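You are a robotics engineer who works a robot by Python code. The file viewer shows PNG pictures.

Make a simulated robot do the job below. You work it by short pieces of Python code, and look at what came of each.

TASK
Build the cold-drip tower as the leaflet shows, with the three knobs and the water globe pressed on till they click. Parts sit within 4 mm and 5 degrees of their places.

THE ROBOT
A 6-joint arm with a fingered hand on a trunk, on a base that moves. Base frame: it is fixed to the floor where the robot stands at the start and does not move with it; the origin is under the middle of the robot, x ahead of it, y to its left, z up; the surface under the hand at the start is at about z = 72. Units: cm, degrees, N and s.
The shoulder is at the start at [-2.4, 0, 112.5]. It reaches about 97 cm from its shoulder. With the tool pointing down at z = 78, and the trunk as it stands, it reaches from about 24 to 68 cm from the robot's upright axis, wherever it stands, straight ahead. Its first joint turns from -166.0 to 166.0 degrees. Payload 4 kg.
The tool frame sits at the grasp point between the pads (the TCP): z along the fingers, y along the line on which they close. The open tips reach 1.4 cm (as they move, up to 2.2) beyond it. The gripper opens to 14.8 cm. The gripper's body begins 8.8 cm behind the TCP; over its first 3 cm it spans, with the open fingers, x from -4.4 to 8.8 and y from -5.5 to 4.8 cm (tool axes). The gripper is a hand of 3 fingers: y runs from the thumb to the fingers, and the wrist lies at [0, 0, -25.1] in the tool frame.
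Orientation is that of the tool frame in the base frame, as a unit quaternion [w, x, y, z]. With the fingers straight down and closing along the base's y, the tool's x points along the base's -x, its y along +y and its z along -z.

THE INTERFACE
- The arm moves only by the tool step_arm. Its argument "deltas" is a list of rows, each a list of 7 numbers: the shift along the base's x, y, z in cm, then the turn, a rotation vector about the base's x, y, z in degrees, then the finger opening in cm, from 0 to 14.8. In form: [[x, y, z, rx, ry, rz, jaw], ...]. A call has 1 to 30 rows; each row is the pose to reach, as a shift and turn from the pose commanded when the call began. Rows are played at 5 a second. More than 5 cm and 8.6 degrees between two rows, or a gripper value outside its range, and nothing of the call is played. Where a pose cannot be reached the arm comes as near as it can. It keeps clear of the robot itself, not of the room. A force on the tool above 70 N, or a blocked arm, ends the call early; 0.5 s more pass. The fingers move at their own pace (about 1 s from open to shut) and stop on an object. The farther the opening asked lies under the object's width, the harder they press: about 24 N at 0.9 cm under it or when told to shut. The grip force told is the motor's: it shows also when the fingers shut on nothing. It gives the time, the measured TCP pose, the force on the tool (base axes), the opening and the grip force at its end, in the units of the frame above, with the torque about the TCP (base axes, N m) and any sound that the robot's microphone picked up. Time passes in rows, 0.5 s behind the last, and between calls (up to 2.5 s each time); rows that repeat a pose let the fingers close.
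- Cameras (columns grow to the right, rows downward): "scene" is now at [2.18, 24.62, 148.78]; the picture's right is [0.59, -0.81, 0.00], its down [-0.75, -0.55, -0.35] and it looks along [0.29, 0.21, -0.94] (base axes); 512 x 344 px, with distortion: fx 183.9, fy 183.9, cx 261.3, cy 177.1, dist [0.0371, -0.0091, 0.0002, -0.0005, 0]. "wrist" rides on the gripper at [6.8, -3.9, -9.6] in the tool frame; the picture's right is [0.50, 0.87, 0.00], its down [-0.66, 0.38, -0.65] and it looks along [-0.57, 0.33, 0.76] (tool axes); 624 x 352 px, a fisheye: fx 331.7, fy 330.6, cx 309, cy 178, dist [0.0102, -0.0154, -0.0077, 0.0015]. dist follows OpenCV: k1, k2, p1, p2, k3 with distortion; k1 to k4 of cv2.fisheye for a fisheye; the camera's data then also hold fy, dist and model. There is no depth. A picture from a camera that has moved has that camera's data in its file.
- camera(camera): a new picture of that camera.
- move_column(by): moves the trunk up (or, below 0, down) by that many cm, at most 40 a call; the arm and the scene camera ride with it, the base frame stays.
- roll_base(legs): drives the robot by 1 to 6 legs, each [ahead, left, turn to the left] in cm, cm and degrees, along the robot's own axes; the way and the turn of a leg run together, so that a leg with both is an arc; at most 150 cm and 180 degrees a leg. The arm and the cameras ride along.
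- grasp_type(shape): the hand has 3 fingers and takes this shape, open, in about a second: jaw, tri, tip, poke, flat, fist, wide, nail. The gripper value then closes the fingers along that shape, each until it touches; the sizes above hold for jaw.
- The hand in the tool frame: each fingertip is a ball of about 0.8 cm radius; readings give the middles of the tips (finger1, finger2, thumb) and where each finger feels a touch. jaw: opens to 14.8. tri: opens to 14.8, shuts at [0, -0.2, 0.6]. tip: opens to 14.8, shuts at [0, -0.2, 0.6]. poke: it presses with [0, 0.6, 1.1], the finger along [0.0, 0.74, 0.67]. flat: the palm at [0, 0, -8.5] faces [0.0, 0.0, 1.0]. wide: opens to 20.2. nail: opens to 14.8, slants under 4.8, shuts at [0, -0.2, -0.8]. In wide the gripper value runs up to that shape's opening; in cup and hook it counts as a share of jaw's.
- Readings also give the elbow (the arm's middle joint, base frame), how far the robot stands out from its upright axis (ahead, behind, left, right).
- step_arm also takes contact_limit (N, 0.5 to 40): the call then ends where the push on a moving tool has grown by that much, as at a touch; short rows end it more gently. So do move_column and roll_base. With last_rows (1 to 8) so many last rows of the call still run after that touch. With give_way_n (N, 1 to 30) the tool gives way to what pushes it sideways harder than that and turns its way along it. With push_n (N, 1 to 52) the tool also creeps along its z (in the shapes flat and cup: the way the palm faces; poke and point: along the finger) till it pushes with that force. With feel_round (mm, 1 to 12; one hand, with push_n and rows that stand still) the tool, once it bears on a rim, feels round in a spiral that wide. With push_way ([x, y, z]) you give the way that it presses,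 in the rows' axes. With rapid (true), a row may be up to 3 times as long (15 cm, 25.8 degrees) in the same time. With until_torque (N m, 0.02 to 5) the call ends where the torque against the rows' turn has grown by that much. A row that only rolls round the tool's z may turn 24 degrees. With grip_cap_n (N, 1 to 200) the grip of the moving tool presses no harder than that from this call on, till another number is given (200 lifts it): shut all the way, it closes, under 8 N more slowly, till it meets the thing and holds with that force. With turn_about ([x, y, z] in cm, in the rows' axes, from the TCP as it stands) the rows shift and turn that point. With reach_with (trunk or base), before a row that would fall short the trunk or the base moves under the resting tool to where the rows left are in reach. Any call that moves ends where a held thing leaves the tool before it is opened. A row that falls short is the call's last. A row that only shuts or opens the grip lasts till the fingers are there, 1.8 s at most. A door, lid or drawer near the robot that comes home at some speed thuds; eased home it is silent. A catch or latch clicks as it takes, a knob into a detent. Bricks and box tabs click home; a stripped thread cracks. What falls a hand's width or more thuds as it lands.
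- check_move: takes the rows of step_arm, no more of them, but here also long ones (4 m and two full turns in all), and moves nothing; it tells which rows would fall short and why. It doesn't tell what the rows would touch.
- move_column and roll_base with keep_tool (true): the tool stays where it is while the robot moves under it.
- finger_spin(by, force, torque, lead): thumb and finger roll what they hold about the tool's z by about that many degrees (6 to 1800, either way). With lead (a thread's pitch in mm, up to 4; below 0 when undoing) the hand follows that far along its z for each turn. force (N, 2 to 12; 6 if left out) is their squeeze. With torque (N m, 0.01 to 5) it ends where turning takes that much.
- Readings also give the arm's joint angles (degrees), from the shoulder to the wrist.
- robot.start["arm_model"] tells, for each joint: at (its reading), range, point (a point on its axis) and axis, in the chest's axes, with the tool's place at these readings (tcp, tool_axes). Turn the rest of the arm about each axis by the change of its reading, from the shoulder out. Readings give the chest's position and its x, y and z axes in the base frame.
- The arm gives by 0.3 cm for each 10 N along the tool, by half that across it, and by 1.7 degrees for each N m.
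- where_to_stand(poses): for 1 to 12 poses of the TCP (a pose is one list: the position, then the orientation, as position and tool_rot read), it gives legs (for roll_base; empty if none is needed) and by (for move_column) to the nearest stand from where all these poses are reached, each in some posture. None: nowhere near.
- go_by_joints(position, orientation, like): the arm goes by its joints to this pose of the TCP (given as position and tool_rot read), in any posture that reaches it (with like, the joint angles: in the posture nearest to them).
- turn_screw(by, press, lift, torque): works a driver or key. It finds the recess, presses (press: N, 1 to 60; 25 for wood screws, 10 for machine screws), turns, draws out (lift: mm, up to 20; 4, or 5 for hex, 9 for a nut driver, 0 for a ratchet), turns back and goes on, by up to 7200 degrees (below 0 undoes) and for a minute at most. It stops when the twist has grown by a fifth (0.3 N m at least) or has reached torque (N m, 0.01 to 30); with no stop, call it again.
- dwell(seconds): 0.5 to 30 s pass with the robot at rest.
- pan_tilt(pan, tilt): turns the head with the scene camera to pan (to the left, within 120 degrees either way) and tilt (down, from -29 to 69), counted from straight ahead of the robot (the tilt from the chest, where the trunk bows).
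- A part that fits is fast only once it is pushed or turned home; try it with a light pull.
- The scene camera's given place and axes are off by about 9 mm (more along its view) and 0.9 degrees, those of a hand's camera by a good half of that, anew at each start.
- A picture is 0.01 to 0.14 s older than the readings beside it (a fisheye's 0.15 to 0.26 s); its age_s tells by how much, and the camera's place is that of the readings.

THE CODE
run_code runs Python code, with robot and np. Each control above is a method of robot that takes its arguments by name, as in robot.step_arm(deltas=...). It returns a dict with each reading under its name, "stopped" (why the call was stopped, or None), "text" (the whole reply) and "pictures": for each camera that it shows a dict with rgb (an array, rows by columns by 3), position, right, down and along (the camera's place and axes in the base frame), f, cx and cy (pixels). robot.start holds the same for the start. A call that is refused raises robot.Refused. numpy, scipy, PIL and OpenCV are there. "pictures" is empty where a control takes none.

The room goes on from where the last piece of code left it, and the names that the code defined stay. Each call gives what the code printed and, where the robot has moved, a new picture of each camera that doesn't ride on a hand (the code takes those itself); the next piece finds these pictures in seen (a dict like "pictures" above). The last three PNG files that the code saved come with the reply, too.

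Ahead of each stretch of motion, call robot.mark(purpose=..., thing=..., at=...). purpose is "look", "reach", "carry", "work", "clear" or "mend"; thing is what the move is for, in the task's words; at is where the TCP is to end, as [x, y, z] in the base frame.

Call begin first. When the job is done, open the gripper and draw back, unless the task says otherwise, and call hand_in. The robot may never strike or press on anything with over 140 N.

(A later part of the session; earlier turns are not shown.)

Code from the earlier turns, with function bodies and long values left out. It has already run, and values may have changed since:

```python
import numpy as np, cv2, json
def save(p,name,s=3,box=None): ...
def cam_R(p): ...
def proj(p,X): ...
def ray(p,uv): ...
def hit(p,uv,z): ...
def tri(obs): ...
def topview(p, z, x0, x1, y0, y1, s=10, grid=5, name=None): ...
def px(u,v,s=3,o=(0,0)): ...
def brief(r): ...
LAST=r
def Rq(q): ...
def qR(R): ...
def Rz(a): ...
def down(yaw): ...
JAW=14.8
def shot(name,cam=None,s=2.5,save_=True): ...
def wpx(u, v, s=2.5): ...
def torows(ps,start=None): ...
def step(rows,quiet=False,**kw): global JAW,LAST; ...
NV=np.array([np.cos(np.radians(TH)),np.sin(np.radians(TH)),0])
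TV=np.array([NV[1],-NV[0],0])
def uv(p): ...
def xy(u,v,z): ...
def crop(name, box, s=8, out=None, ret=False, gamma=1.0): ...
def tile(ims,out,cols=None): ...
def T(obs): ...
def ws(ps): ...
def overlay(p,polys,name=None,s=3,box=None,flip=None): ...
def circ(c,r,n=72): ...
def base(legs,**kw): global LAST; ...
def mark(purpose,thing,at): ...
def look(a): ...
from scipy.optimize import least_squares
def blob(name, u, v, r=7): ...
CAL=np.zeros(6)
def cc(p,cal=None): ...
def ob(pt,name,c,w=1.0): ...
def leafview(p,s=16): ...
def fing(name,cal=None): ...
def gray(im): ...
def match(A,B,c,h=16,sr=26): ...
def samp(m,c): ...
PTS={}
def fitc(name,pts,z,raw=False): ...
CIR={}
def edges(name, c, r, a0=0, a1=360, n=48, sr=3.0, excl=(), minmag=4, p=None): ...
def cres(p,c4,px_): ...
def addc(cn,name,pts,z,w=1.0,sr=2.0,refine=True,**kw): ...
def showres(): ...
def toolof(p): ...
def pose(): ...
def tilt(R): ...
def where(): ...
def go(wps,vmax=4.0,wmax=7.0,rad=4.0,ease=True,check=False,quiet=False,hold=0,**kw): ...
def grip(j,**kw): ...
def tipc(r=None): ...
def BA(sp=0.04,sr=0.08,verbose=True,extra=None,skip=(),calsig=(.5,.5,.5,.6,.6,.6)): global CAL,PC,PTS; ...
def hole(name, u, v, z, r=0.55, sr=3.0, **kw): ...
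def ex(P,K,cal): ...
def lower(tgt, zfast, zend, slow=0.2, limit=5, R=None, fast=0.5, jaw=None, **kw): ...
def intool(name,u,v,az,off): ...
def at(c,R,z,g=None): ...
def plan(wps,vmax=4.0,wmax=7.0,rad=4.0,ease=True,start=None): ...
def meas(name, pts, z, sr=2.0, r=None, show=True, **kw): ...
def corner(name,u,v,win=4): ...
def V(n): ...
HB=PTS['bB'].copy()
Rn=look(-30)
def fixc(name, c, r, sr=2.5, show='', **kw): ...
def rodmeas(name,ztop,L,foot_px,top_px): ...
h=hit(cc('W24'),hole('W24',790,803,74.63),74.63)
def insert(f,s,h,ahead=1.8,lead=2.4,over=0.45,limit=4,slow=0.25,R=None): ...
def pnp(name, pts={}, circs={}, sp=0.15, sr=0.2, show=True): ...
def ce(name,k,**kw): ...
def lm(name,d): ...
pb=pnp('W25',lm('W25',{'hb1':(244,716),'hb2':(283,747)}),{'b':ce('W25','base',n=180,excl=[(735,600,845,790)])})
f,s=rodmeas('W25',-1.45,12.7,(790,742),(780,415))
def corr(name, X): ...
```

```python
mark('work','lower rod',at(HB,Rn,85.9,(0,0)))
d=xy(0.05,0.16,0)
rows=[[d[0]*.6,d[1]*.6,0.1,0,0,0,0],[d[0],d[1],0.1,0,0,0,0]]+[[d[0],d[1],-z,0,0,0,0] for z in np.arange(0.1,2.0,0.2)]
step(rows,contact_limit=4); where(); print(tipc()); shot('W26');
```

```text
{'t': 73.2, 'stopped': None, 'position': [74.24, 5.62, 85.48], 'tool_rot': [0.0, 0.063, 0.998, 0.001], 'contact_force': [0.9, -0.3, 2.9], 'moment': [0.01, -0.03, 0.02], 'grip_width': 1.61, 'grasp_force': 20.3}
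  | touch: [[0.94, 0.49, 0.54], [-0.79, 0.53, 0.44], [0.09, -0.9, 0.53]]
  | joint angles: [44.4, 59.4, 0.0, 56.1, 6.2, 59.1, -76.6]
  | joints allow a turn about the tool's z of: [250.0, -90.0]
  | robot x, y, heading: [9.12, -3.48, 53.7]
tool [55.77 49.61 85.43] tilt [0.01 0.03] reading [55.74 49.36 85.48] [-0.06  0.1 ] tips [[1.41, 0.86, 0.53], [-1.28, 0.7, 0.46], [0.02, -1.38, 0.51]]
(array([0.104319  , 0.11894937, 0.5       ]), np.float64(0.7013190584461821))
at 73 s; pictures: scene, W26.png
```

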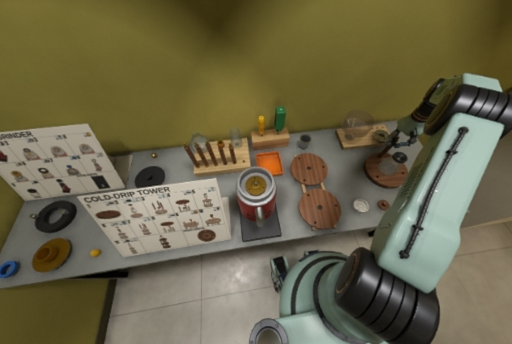

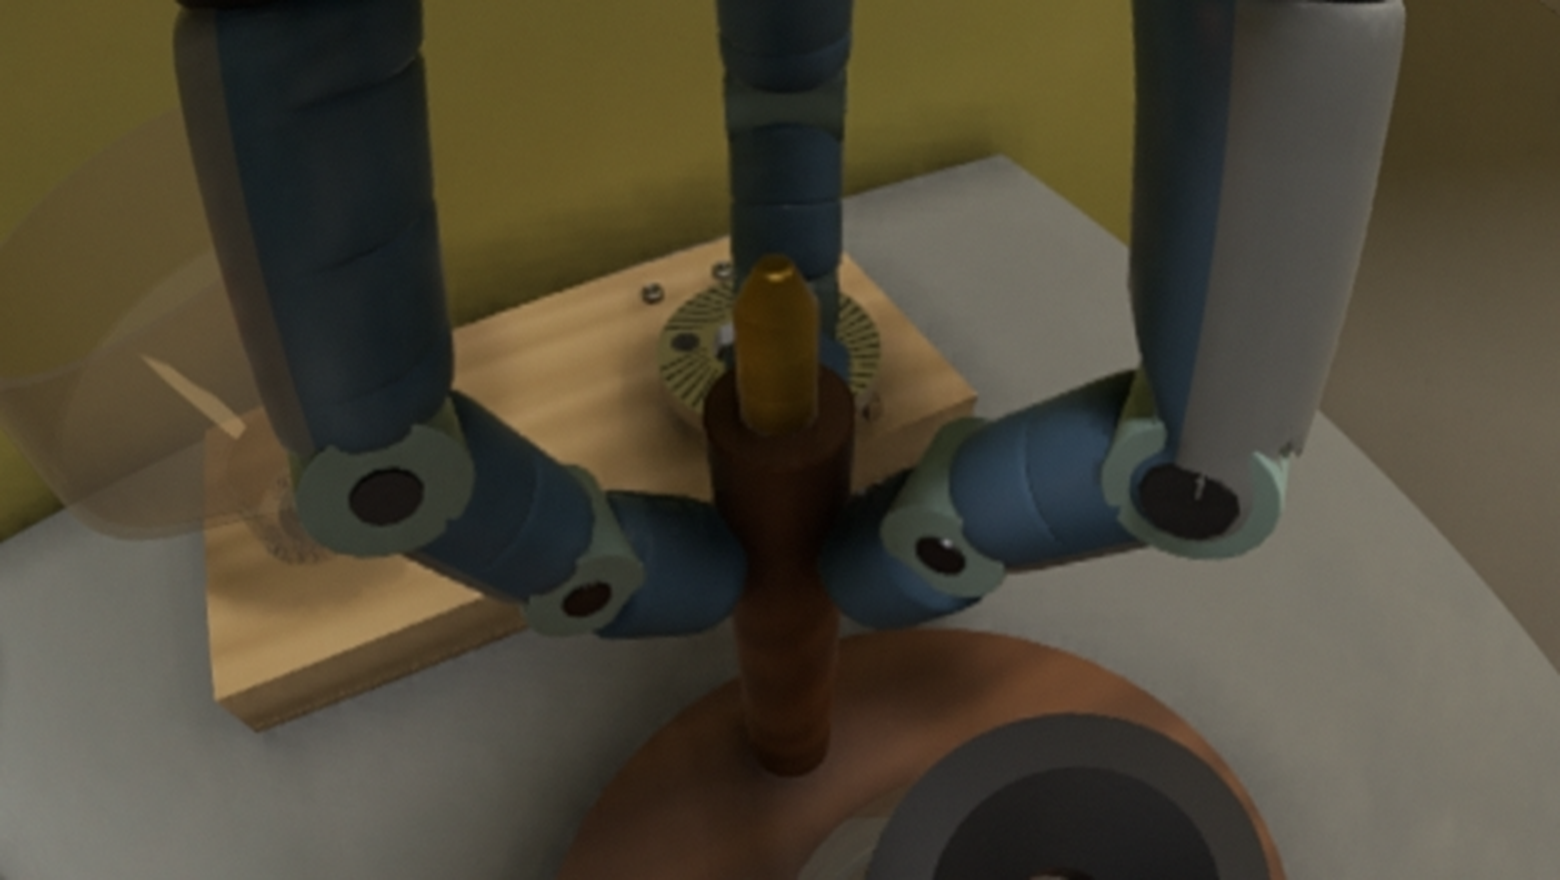

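```python
step([[0,0,-z,0,0,0,0] for z in (0.1,0.2,0.3,0.4,0.5)],contact_limit=4); where(); shot('W27',save_=False)
pb=pnp('W26',lm('W26',{'hb1':(216,699),'hb2':(258,732),'hb4':(978,397)}),{'b':ce('W26','base',n=180,excl=[(735,600,845,790)])})
for L in (12.0,12.2,12.4):
    f,s=rodmeas('W26',-1.47,L,(790,742),(780,415)); print('foot',uv(corr('W26',f)),'top',uv(corr('W26',s)),'hole',uv(PTS['bB']))
```

```text
{'t': 74.5, 'stopped': "stopped in row 4: the force on the tool changed by as much as was asked; the commanded pose now lies on the row's line, as far along as the tool got", 'position': [74.24, 5.62, 85.47], 'tool_rot': [-0.001, 0.063, 0.998, 0.001], 'contact_force': [0.0, 0.0, 0.4], 'moment': [0.03, 0.01, -0.01], 'grip_width': 1.61, 'grasp_force': 19.8}
  | touch: [[0.91, 0.51, 0.51], [-0.81, 0.49, 0.48], [0.04, -0.95, 0.54]]
  | joint angles: [44.4, 59.4, 0.0, 56.1, 6.2, 59.2, -76.6]
  | joints allow a turn about the tool's z of: [250.0, -90.0]
  | robot x, y, heading: [9.12, -3.48, 53.7]
  | stopped in row 4: the force on the tool changed by as much as was asked; the commanded pose now lies on the row's line, as far along as the tool got
tool [55.77 49.6  85.43] tilt [-0.03 -0.  ] reading [55.74 49.36 85.47] [-0.16  0.03] tips [[1.28, 0.85, 0.51], [-1.17, 0.69, 0.45], [0.02, -1.38, 0.51]]
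pnp W26 [-0.03  0.02 -0.15  0.03 -0.04  0.07] rms 0.24 tool [55.75 49.53 85.57]
foot W26 [55.75 49.6  74.9 ] n 48 err 0.12 in tool [ 0.03 -0.   10.53]
shoulder W26 [55.73 49.73 86.9 ] n 44 err 0.58 in tool [-0.02  0.12 -1.47]
lean of foot (u,v) deg [ 0.12 -0.62]
foot [55.73 49.52 75.04] top [55.7  49.65 87.04] hole [55.81 49.63 74.64]
foot W26 [55.78 49.65 74.7 ] n 48 err 0.11 in tool [-0.03  0.03 10.73]
shoulder W26 [55.73 49.73 86.9 ] n 44 err 0.58 in tool [-0.02  0.12 -1.47]
lean of foot (u,v) deg [ 0.25 -0.36]
foot [55.76 49.57 74.84] top [55.7  49.65 87.04] hole [55.81 49.63 74.64]
foot W26 [55.81 49.7  74.5 ] n 48 err 0.1 in tool [-0.08  0.06 10.93]
shoulder W26 [55.73 49.73 86.9 ] n 44 err 0.58 in tool [-0.02  0.12 -1.47]
lean of foot (u,v) deg [ 0.38 -0.11]
foot [55.79 49.63 74.64] top [55.7  49.65 87.04] hole [55.81 49.63 74.64]
at 74 s; pictures: scene
```

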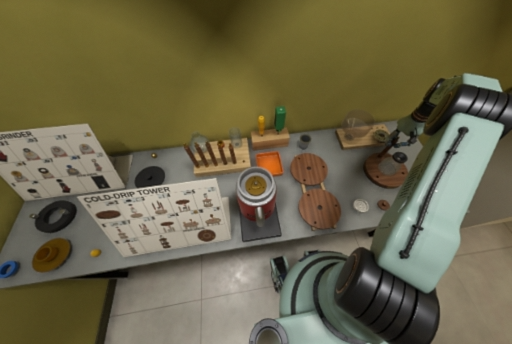

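```python
c2=fixc('W21',hit(cc('W21'),wpx(545,316),88.3),1.0,a0=45,a1=315,minmag=1.2,show='rod2 shoulder')
f2=fixc('W21',hit(cc('W21'),wpx(652,668),75.9),1.0,a0=100,a1=260,minmag=1.2,show='rod2 foot')
def to_rack(c,z,thing,first=None,jaw=3.6,a=30,via=None):
    p,R0=pose(); R=look(a); tg=at(c,R,z,(0,0.03))
    mark('reach',thing,tg)
    zt=max(z+9,p[2]+2)
    w=(first or [])+(via or [])+[(xy(uv(c)[0]+12,55.5,max(zt+2,100)),look(a-6),jaw),(np.r_[tg[:2],z+9],R,jaw),(np.r_[tg[:2],z+4.5],R,jaw),(tg,R,jaw)]
    go(w,vmax=4.3,rad=3.5,hold=1,quiet=True); where()
p,R=pose()
mark('clear','lower rod',p+[0,0,8])
grip(3.6,quiet=True)
go([(p+[0,0,7.5],R,3.6)],hold=0,quiet=True); shot('W28')
to_rack((c2+f2)/2,86.9,'lower rod',via=[(xy(40,51,98),look(-20),3.6)]); shot('W29');
```

```text
rod2 shoulder W21 [-16.19  57.03  88.3 ] n 45 err 0.24 in tool [-0.04  4.33 -1.44]
rod2 foot W21 [-16.12  57.01  75.9 ] n 48 err 0.14 in tool [ 0.02  4.31 10.96]
tool [-16.04  56.93  87.  ] tilt [-0.29  0.09] reading [-16.16  56.77  86.92] [-0.36  0.05] tips [[2.28, 1.26, 0.61], [-2.3, 1.28, 0.6], [0.03, -2.6, 0.58]]
at 82 s; pictures: scene, W28.png, W29.png
```

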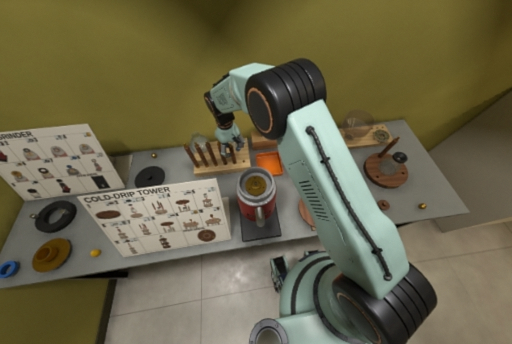

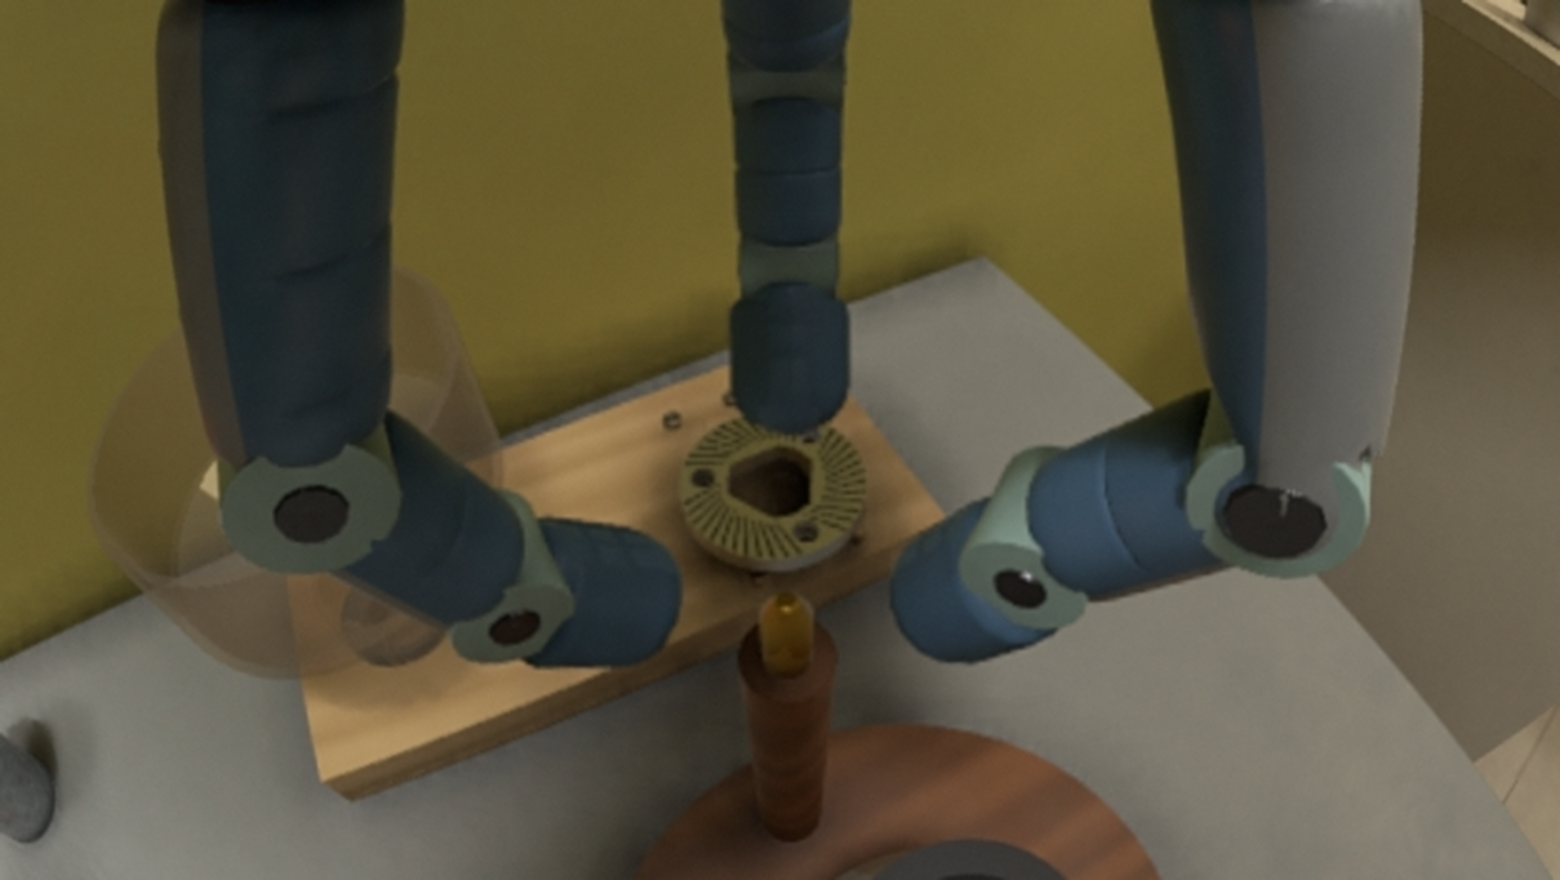

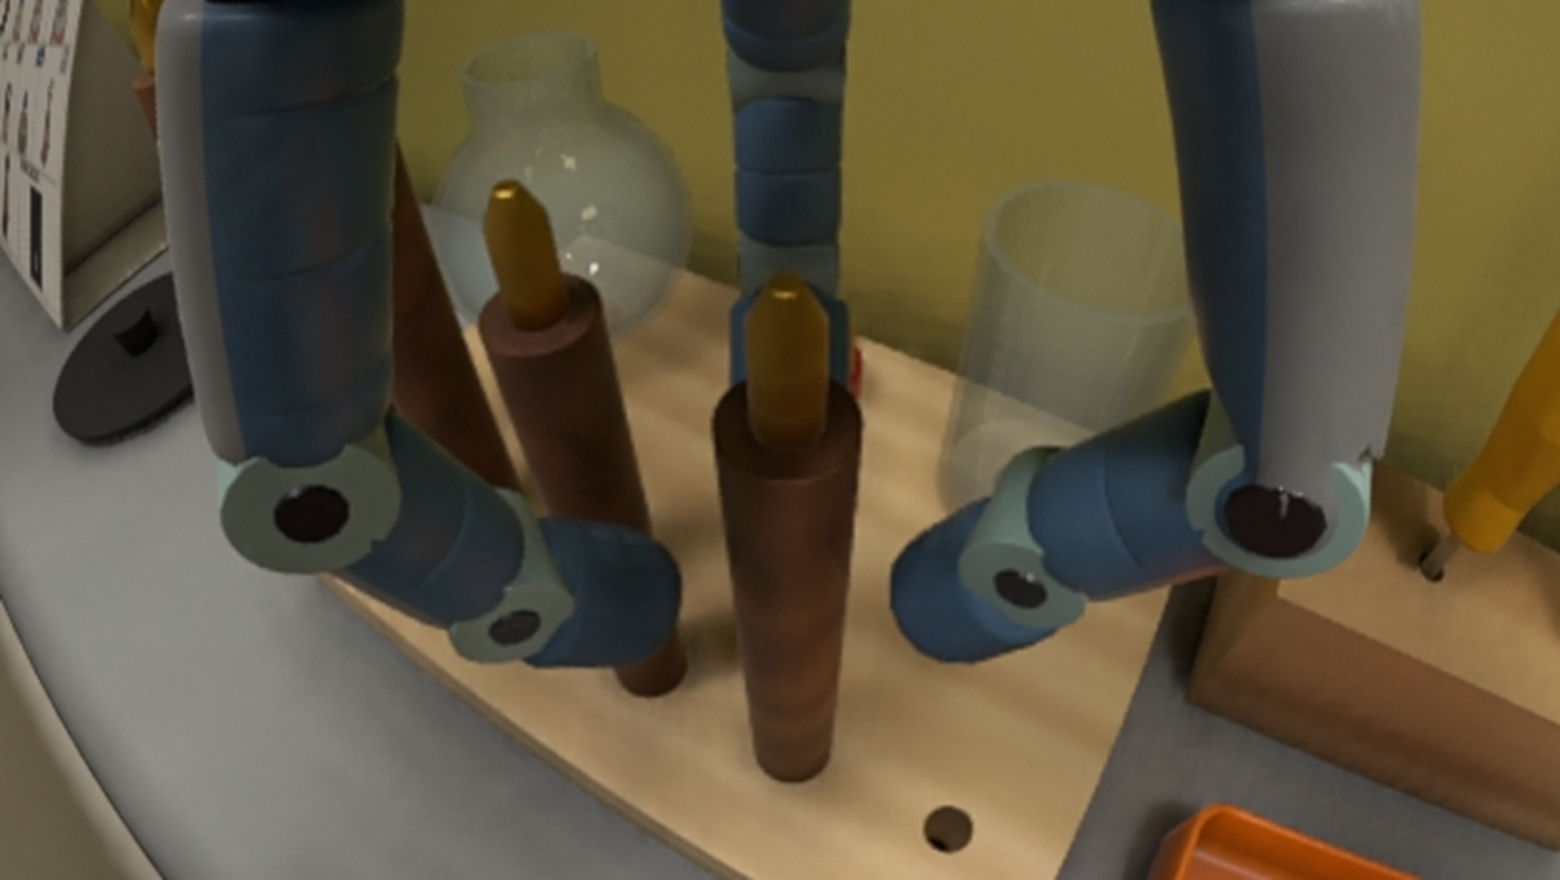

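```python
c3=fixc('W29',hit(cc('W29'),wpx(540,317),88.3),1.0,a0=45,a1=315,minmag=1.2,show='rod3 shoulder')
f3=fixc('W29',hit(cc('W29'),wpx(652,665),75.9),1.0,a0=100,a1=260,minmag=1.2,show='rod3 foot')
rodmeas('W29',-1.35,12.4,(792,748),(787,428))
grip(0,grip_cap_n=20,quiet=True); P,R=where(); print(tipc(),LAST['grasp_force']); shot('W30',save_=False)
HR=PTS['bR'].copy(); Rn=look(-30); tg=at(HR,Rn,90.3,(0,0))
mark('carry','lower rod',at(HR,Rn,85.6,(0,0)))
go([(P+[0,0,2.5],R),(P+[0,0,7.5],R),(xy(2,54,97),look(20)),(xy(50,41,99.5),look(-25)),(tg+[0,0,8],Rn),(tg,Rn)],vmax=4.3,rad=3.5,hold=1); where(); print(tipc()); shot('W31');
```

```text
rod3 shoulder W29 [-20.59  57.06  88.3 ] n 47 err 0.3 in tool [-0.12  4.55 -1.28]
rod3 foot W29 [-20.54  57.06  75.9 ] n 48 err 0.06 in tool [-0.1   4.44 11.12]
foot W29 [-16.03  56.96  75.95] n 48 err 0.1 in tool [-1.000e-02 -7.000e-02  1.105e+01]
shoulder W29 [-16.03  56.95  88.35] n 46 err 0.48 in tool [-0.02 -0.01 -1.35]
lean of foot (u,v) deg [-0.01  0.05]
tool [-16.04  56.92  86.99] tilt [-0.28  0.05] reading [-16.16  56.76  86.9 ] [-0.2  0.1] tips [[1.4, 0.88, 0.67], [-1.18, 0.75, 0.62], [0.11, -1.54, 0.51]]
(array([ 0.15148365, -0.00829087,  0.6       ]), np.float64(0.7322707823760684)) 19.7
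{'t': 89.6, 'stopped': None, 'position': [72.59, -6.53, 90.34], 'tool_rot': [0.0, 0.062, 0.998, -0.002], 'contact_force': [0.1, 0.6, -0.5], 'moment': [0.01, 0.0, -0.01], 'grip_width': 1.73, 'grasp_force': 14.1}
  | touch: [[0.95, 0.45, 0.46], [-0.67, 0.46, 0.5], [0.15, -1.16, 0.49]]
  | joint angles: [55.2, 51.9, 0.0, 65.4, 7.0, 58.7, -87.9]
  | joints allow a turn about the tool's z of: [260.0, -80.0]
  | robot x, y, heading: [9.12, -3.48, 53.7]
tool [61.8  38.78 90.36] tilt [-0.03 -0.39] reading [61.77 38.69 90.34] [ 0.13 -0.19] tips [[1.41, 0.72, 0.57], [-1.08, 0.68, 0.43], [0.11, -1.54, 0.51]]
(array([ 0.17744825, -0.07490386,  0.50333333]), np.float64(0.666647863858449))
at 90 s; pictures: scene, W31.png
```

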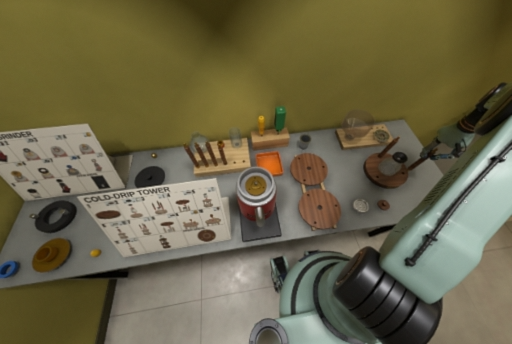

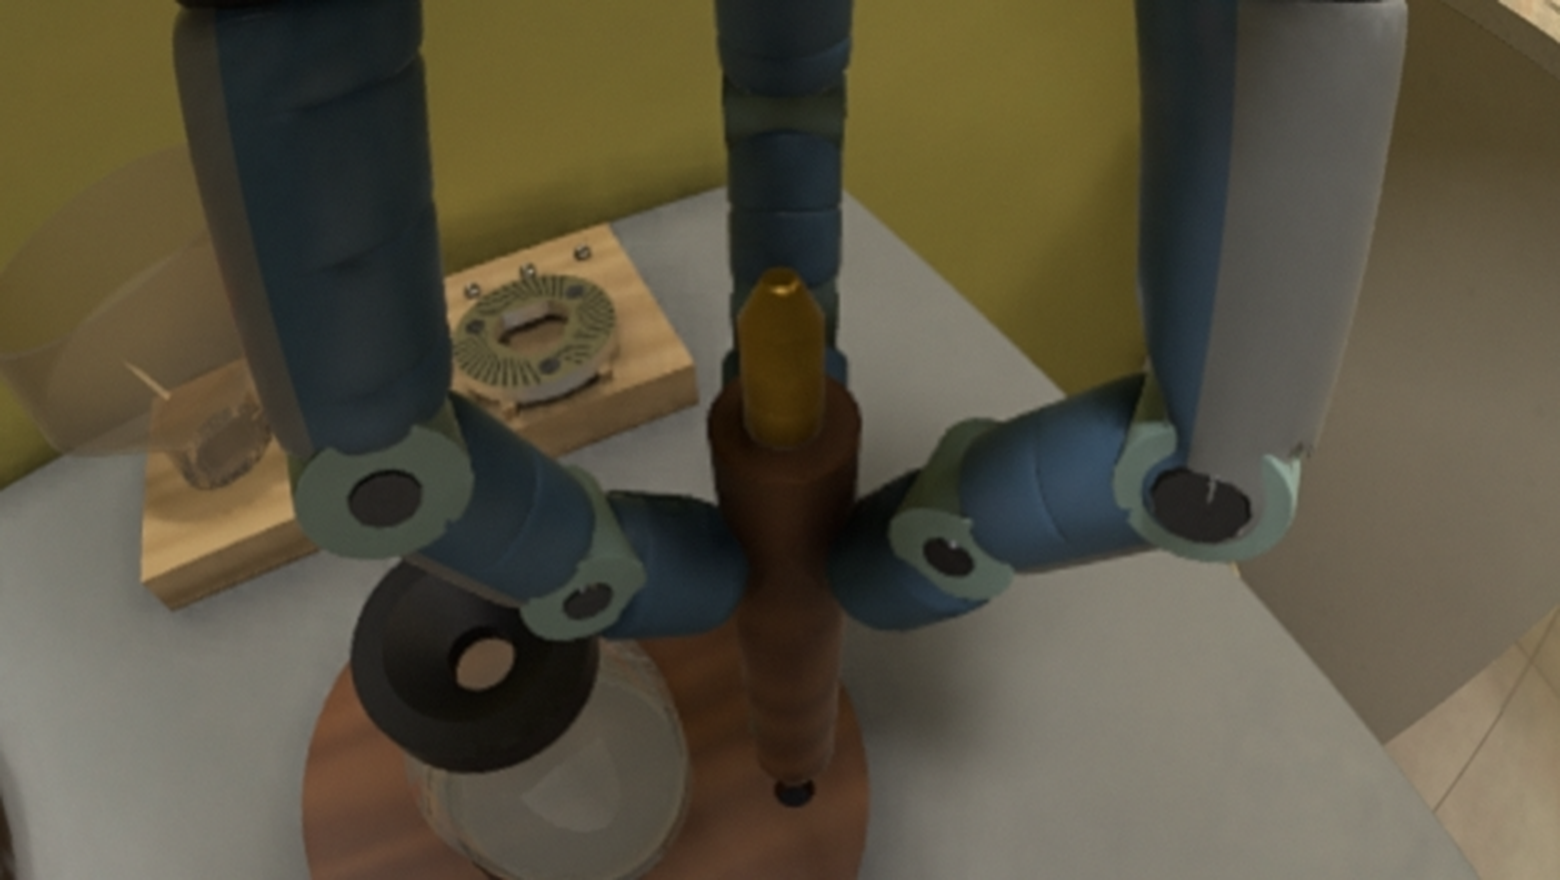

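```python
f,s=rodmeas('W31',-1.35,12.4,(795,746),(785,425))
h=fixc('W31',hit(cc('W31'),wpx(794,789),74.63),0.6,a0=70,a1=290,show='hole')
pb=pnp('W31',{**lm('W31',{'hb1':(140,582),'hb2':(172,610),'hb4':(695,364),'hb5':(698,403),'hb7':(608,225),'sc3':(583,253),'bu1':(575,291),'bu2':(549,366)}),'h':(PTS['bR'],proj(cc('W31'),h)[0],1.5)},{'b':ce('W31','base',n=180,excl=[(350,400,845,690)])})
def approach(f,s,h,gap,R=None,ahead=0.9):
    p,R0=pose(); d=(f-s)/np.linalg.norm(f-s); tip=f+d*ahead
    tg=p+np.r_[(h-tip)[:2],h[2]+gap-f[2]]; print('shift',uv(tg-p))
    go([(tg,R or R0)],vmax=1.2,hold=1,quiet=True); where()
approach(f,s,h,2.2); shot('W32');
```

```text
foot W31 [61.85 38.61 79.31] n 46 err 0.43 in tool [-0.   -0.11 11.05]
shoulder W31 [61.76 38.78 91.71] n 47 err 0.66 in tool [ 0.04  0.01 -1.35]
lean of foot (u,v) deg [ 0.43 -0.78]
hole W31 [61.98 38.8  74.63] n 48 err 0.09 in tool [-2.300e-01  1.000e-02  1.573e+01]
pnp W31 [-0.01  0.    0.02  0.11  0.04  0.03] rms 0.18 tool [61.83 38.8  90.36]
shift [ 0.12  0.2  -2.48]
tool [62.01 39.   87.7 ] tilt [-0.04 -0.28] reading [62.02 38.87 87.76] [ 0.13 -0.19] tips [[1.41, 0.72, 0.57], [-1.08, 0.68, 0.43], [0.11, -1.54, 0.51]]
at 91 s; pictures: scene, W32.png
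```

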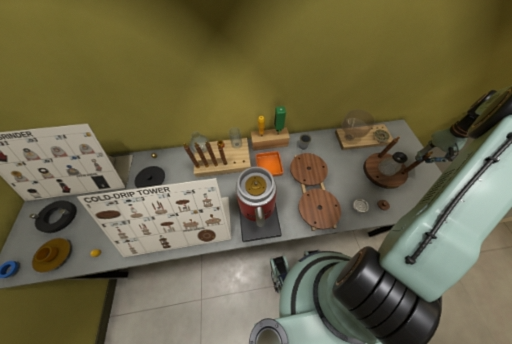

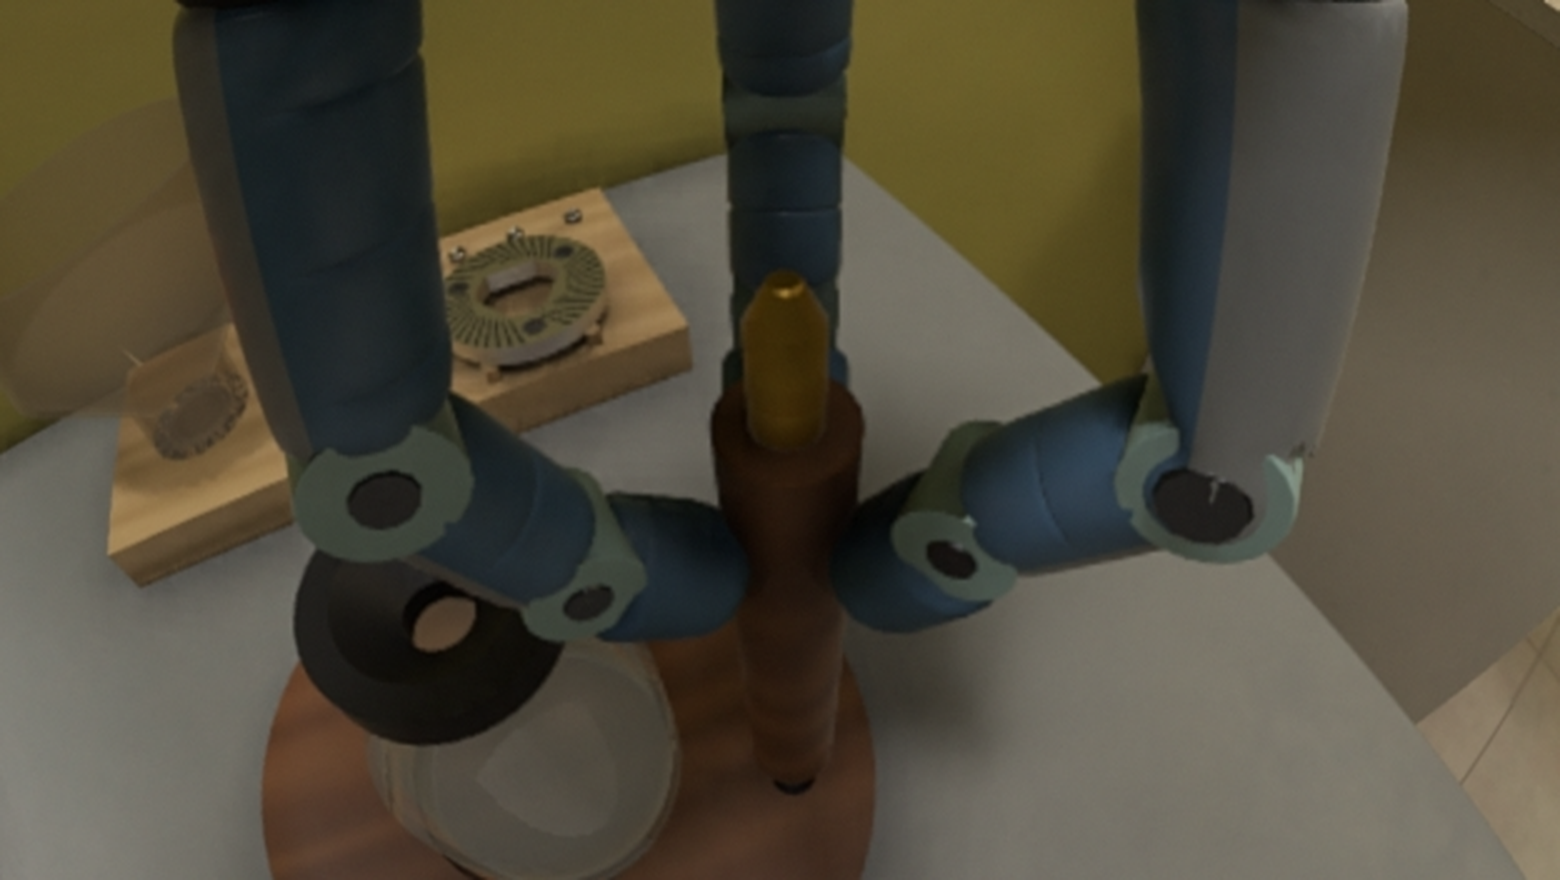

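```python
f,s=rodmeas('W32',-1.35,12.4,(794,746),(788,428))
pb=pnp('W32',lm('W32',{'hb1':(108,553),'hb2':(141,586),'hb4':(690,326),'hb5':(692,367),'hb7':(598,188),'sc3':(573,216),'bu1':(564,252),'bu2':(534,326)}),{'b':ce('W32','base',n=180,excl=[(290,400,850,665)])})
h=fixc('W32',PTS['bR'],0.6,a0=130,a1=230,sr=1.5,show='hole')
print('foot',uv(corr('W32',f)),'hole',uv(corr('W32',h)),uv(PTS['bR']))
overlay(cc('W32'),[(circ(f,1),(0,255,0)),(circ(h,.6),(255,255,0))],'a.png',12,(720,680,880,830));
```

```text
foot W32 [62.01 38.89 76.65] n 45 err 0.54 in tool [ 0.02 -0.05 11.05]
shoulder W32 [61.99 38.94 89.05] n 45 err 0.62 in tool [ 0.06 -0.04 -1.35]
lean of foot (u,v) deg [ 0.12 -0.24]
pnp W32 [-0.01  0.07 -0.12  0.04 -0.02  0.05] rms 0.2 tool [62.01 38.98 87.84]
hole W32 [62.   38.76 74.64] n 48 err 0.06 in tool [ 0.09 -0.15 13.07]
foot [62.01 38.87 76.79] hole [62.   38.75 74.77] [62.04 38.83 74.64]
at 91 s; pictures: a.png
```

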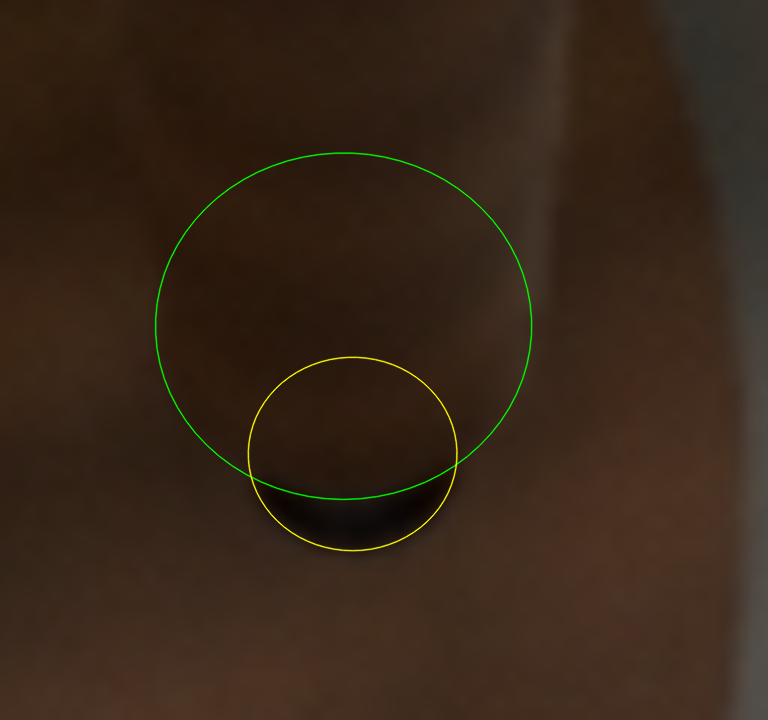

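```python
def down_in(shift,depth,stp=0.25,limit=4,**kw):
    n=int(np.ceil(depth/stp)); zs=np.linspace(0,depth,n+1)[1:]
    rows=[[shift[0],shift[1],-z,0,0,0,JAW] for z in zs]
    p0,_=pose(); r=step(rows,contact_limit=limit,quiet=True,**kw); p1,_=where()
    print('sank',round(p0[2]-p1[2],2),'stopped' if r['stopped'] else 'ran out',r['contact_force'],r['grip_width'],r['grasp_force'],[l for l in r['text'].split('\n') if 'sound' in l or 'click' in l]); return r
down_in(xy(-0.05,-0.05,0),2.9); shot('W33');
```

```text
tool [61.97 39.13 85.57] tilt [-0.01 -0.32] reading [61.97 38.94 85.59] [ 0.19 -0.29] tips [[1.41, 0.72, 0.57], [-1.08, 0.68, 0.43], [0.11, -1.54, 0.51]]
sank 2.13 stopped [-0.7, 0.6, 0.6] 1.75 17.1 []
at 94 s; pictures: scene, W33.png
```

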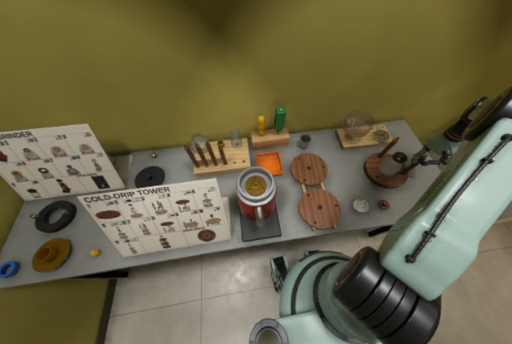

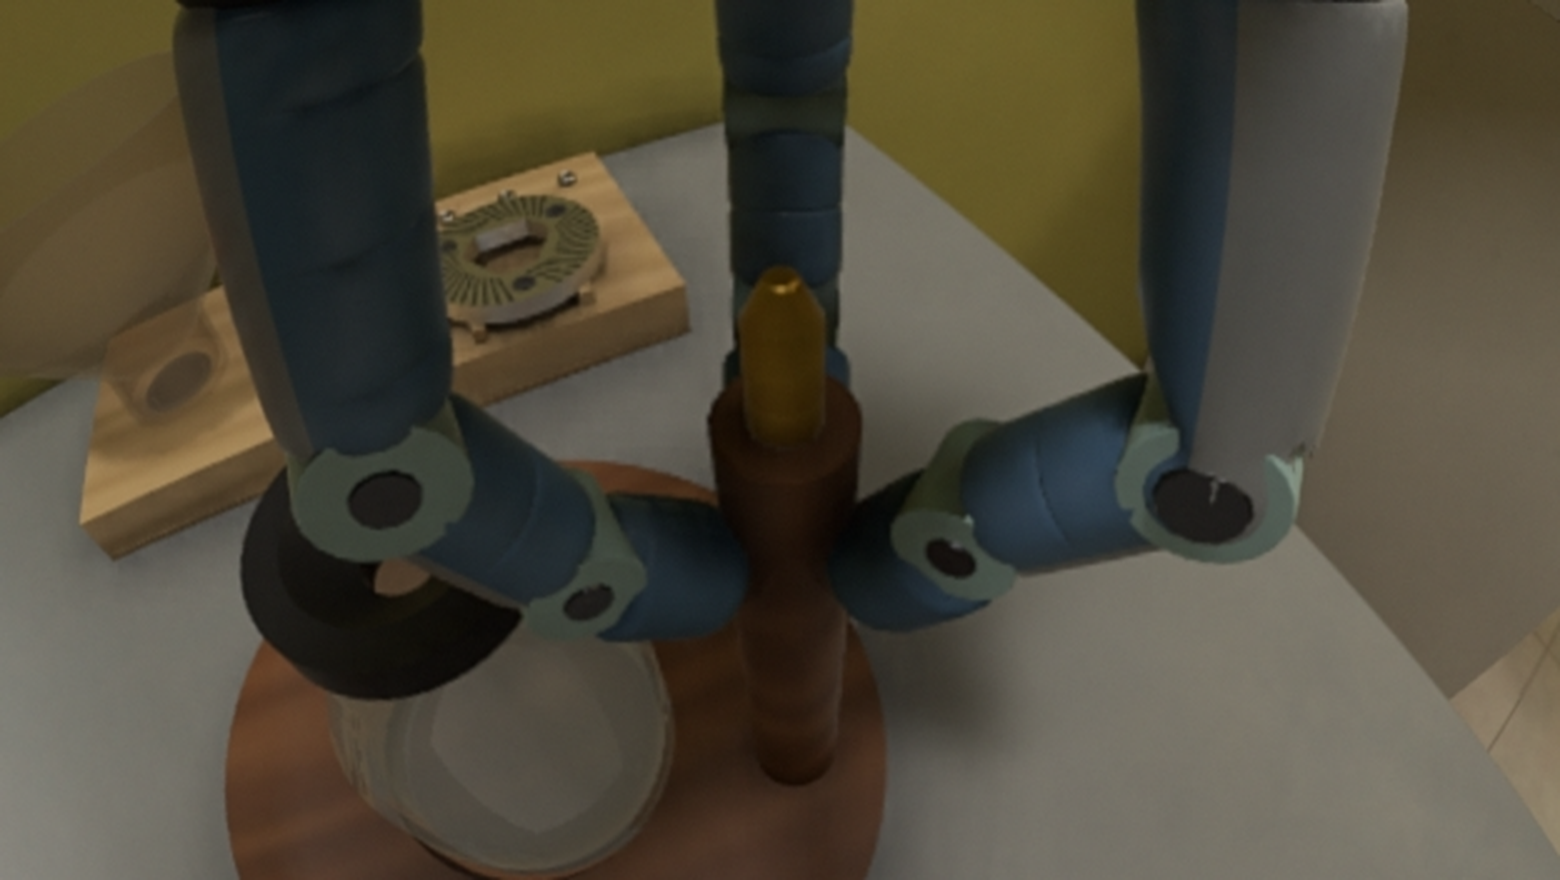

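```python
p,R=pose()
mark('clear','lower rod',p+[0,0,8])
grip(3.6,quiet=True)
go([(p+[0,0,8],R,3.6)],hold=1,quiet=True); shot('W34')
to_rack((c3+f3)/2,87.1,'lower rod',via=[(xy(42,47,99),look(-20),3.6)]); shot('W35');
```

```text
tool [-20.55  57.03  87.2 ] tilt [-0.42  0.06] reading [-20.57  56.9   87.07] [-0.46  0.1 ] tips [[2.18, 1.27, 0.52], [-2.32, 1.26, 0.65], [-0.02, -2.67, 0.5]]
at 102 s; pictures: scene, W34.png, W35.png
```

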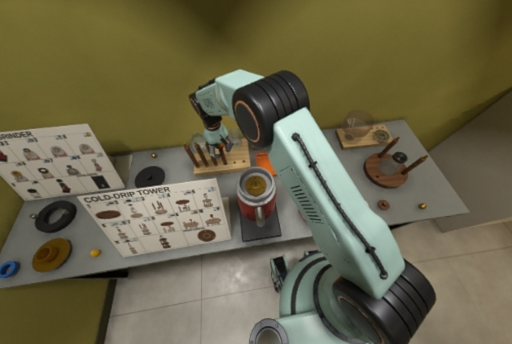

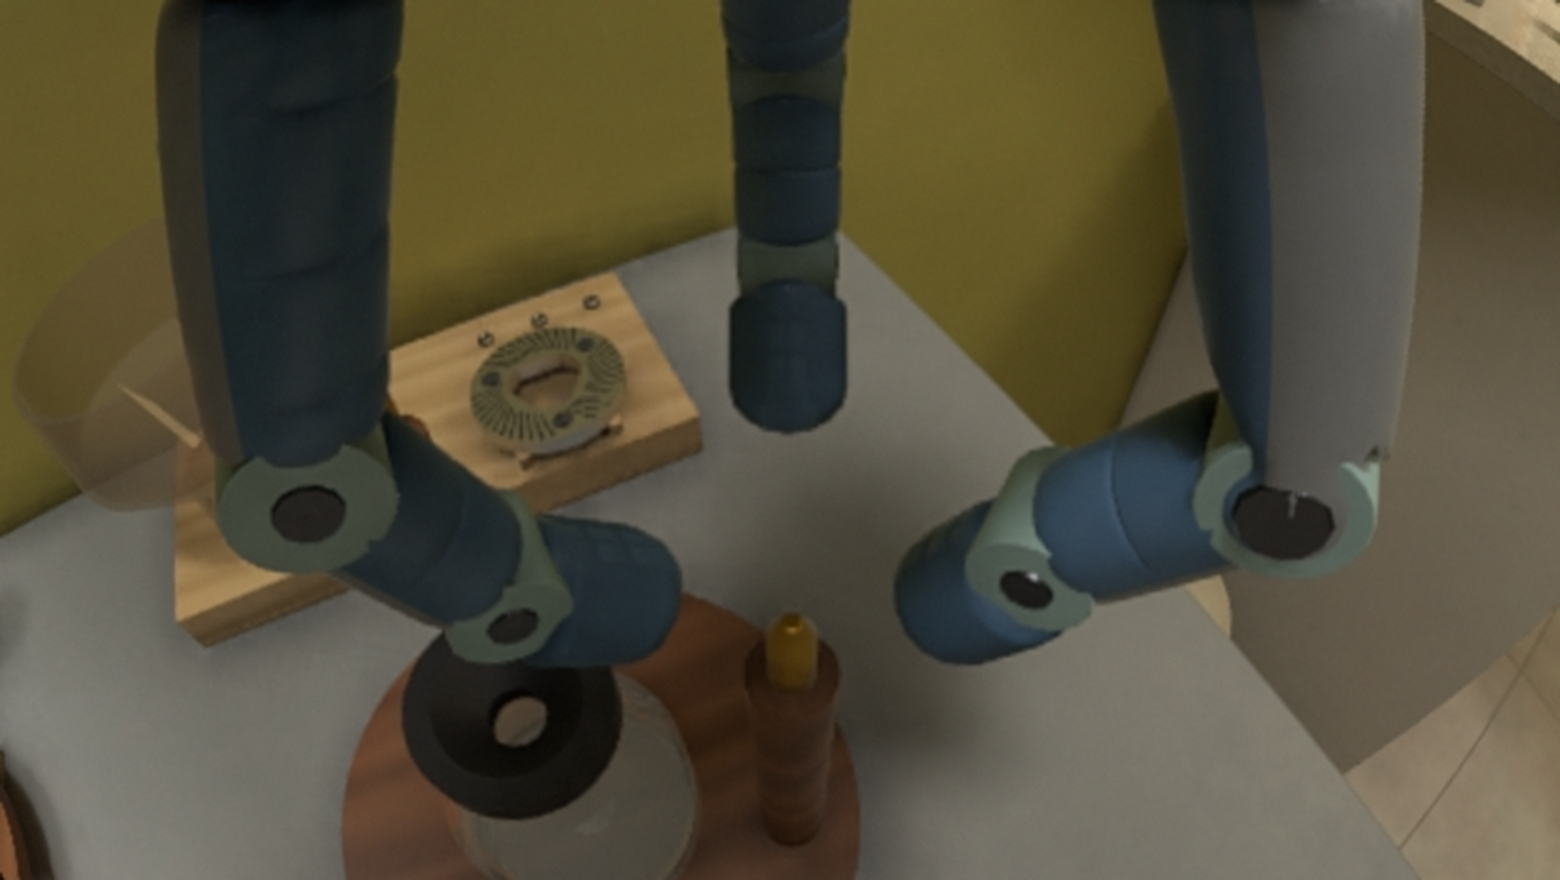

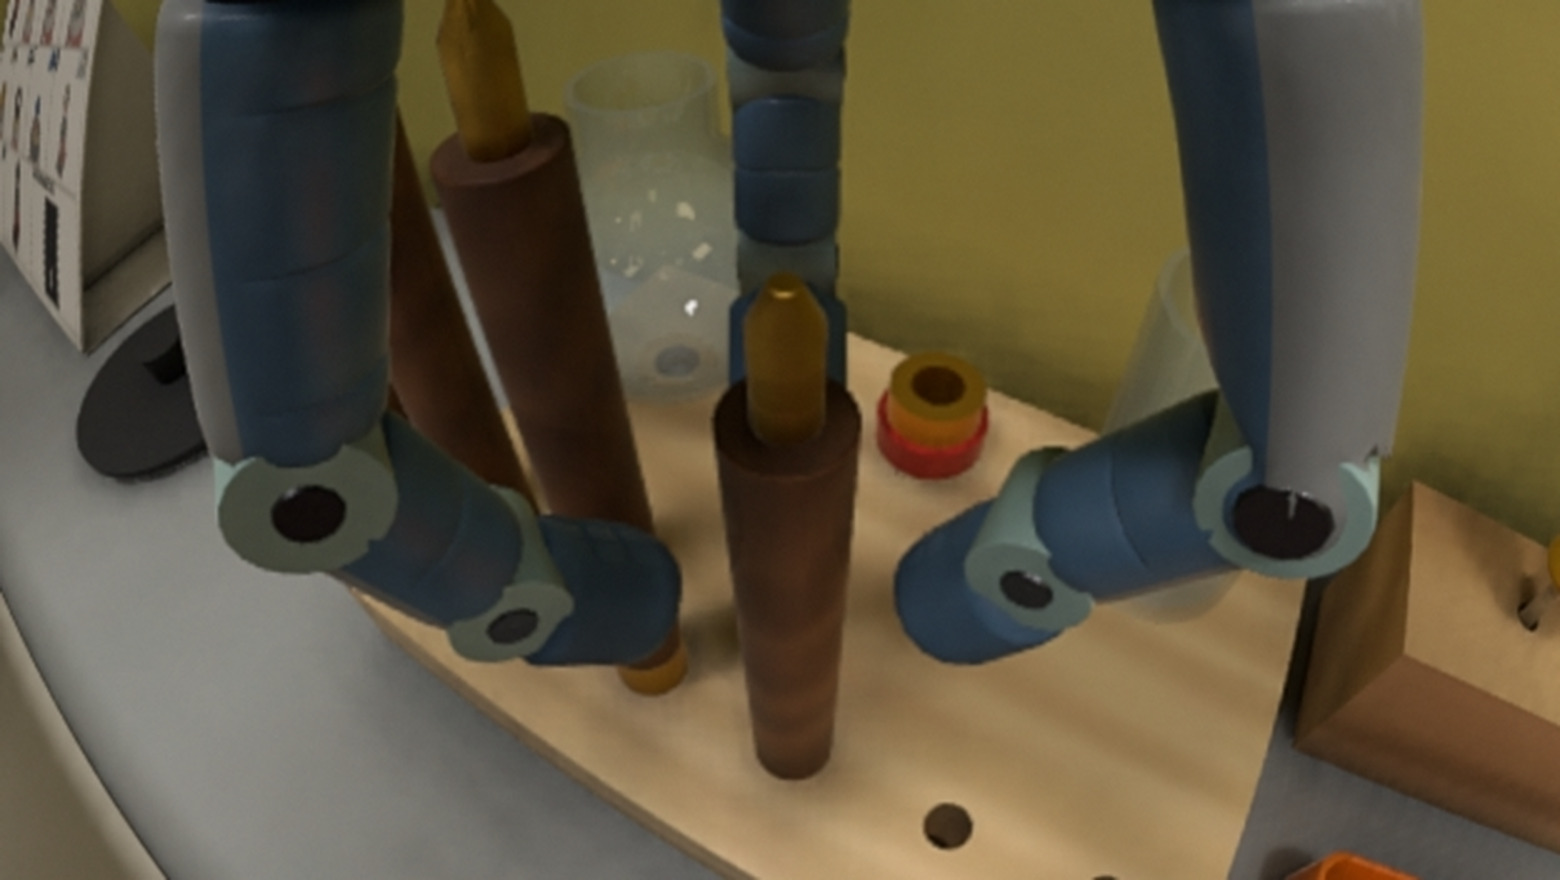

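```python
def rodz(name,L,foot_px,top_px,z0):
    # standing rod: find the shoulder's depth in the tool frame from its being upright
    P,R=toolof(name); p=cc(name); best=[]
    for zt in (z0-0.2,z0+0.2):
        zs=(P+R.apply([0,0,zt]))[2]
        f=fixc(name,hit(p,wpx(*foot_px),zs-L),1.0,a0=100,a1=260,minmag=1.2); s=fixc(name,hit(p,wpx(*top_px),zs),1.0,a0=45,a1=315,minmag=1.0)
        v=np.array(p['along'])[:2]; best.append((s-f)[:2]@v)
    z=z0-0.2+0.4*best[0]/(best[0]-best[1]); print('shoulder z in tool',round(z,2),'world',round((P+R.apply([0,0,z]))[2],2)); return z
rodz('W29',12.4,(792,748),(787,428),-1.35); rodz('W21',12.4,(793,752),(799,432),-1.45)
ZT=rodz('W35',12.4,(793,746),(787,427),-1.2)
c4=fixc('W35',hit(cc('W35'),wpx(501,148),91.3),1.0,a0=45,a1=315,minmag=1.2,show='rod4 shoulder')
f4=fixc('W35',hit(cc('W35'),wpx(654,664),75.9),1.0,a0=100,a1=260,minmag=1.2,show='rod4 foot')
grip(0,grip_cap_n=20,quiet=True); P,R=where(); print(tipc(),LAST['grasp_force']); shot('W36',save_=False)
HF=PTS['bF'].copy(); Rn=look(-30); tg=at(HF,Rn,88.3,(0,0))
mark('carry','lower rod',at(HF,Rn,85.7,(0,0)))
go([(P+[0,0,2.5],R),(P+[0,0,8],R),(xy(2,54,97),look(20)),(xy(40,41,96),look(-25)),(tg+[0,0,5],Rn),(tg,Rn)],vmax=4.3,rad=3.5,hold=1); where(); print(tipc()); shot('W37');
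```

```text
shoulder z in tool -1.33 world 88.33
shoulder z in tool -1.54 world 88.41
shoulder z in tool -1.28 world 88.48
rod4 shoulder W35 [-25.37  57.38  91.3 ] n 47 err 0.56 in tool [-0.37  4.85 -4.07]
rod4 foot W35 [-25.14  57.26  75.9 ] n 48 err 0.14 in tool [-0.22  4.51 11.33]
tool [-20.55  57.02  87.19] tilt [-0.42  0.06] reading [-20.56  56.89  87.07] [-0.46  0.1 ] tips [[1.25, 0.84, 0.5], [-1.22, 0.72, 0.48], [-0.01, -1.5, 0.55]]
(array([ 0.05412376, -0.02529741,  0.51      ]), np.float64(0.6760960628157602)) 20.0
{'t': 109.1, 'stopped': None, 'position': [63.05, 1.15, 88.19], 'tool_rot': [-0.001, 0.06, 0.998, -0.002], 'contact_force': [-0.2, 0.3, 0.2], 'moment': [0.02, -0.03, 0.01], 'grip_width': 1.65, 'grasp_force': 20.0}
  | touch: [[0.89, 0.46, 0.46], [-0.78, 0.47, 0.46], [0.14, -0.99, 0.55]]
  | joint angles: [47.5, 40.0, 0.0, 92.4, 8.0, 42.8, -82.6]
  | joints allow a turn about the tool's z of: [250.0, -90.0]
  | robot x, y, heading: [9.13, -3.48, 53.7]
tool [49.56 38.89 88.32] tilt [ 0.04 -0.2 ] reading [49.53 39.04 88.19] [ 0.03 -0.25] tips [[1.25, 0.84, 0.5], [-1.15, 0.69, 0.53], [-0.01, -1.5, 0.55]]
(array([ 0.10097015, -0.05052239,  0.52666667]), np.float64(0.6537192719165368))
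at 109 s; pictures: scene, W37.png
```

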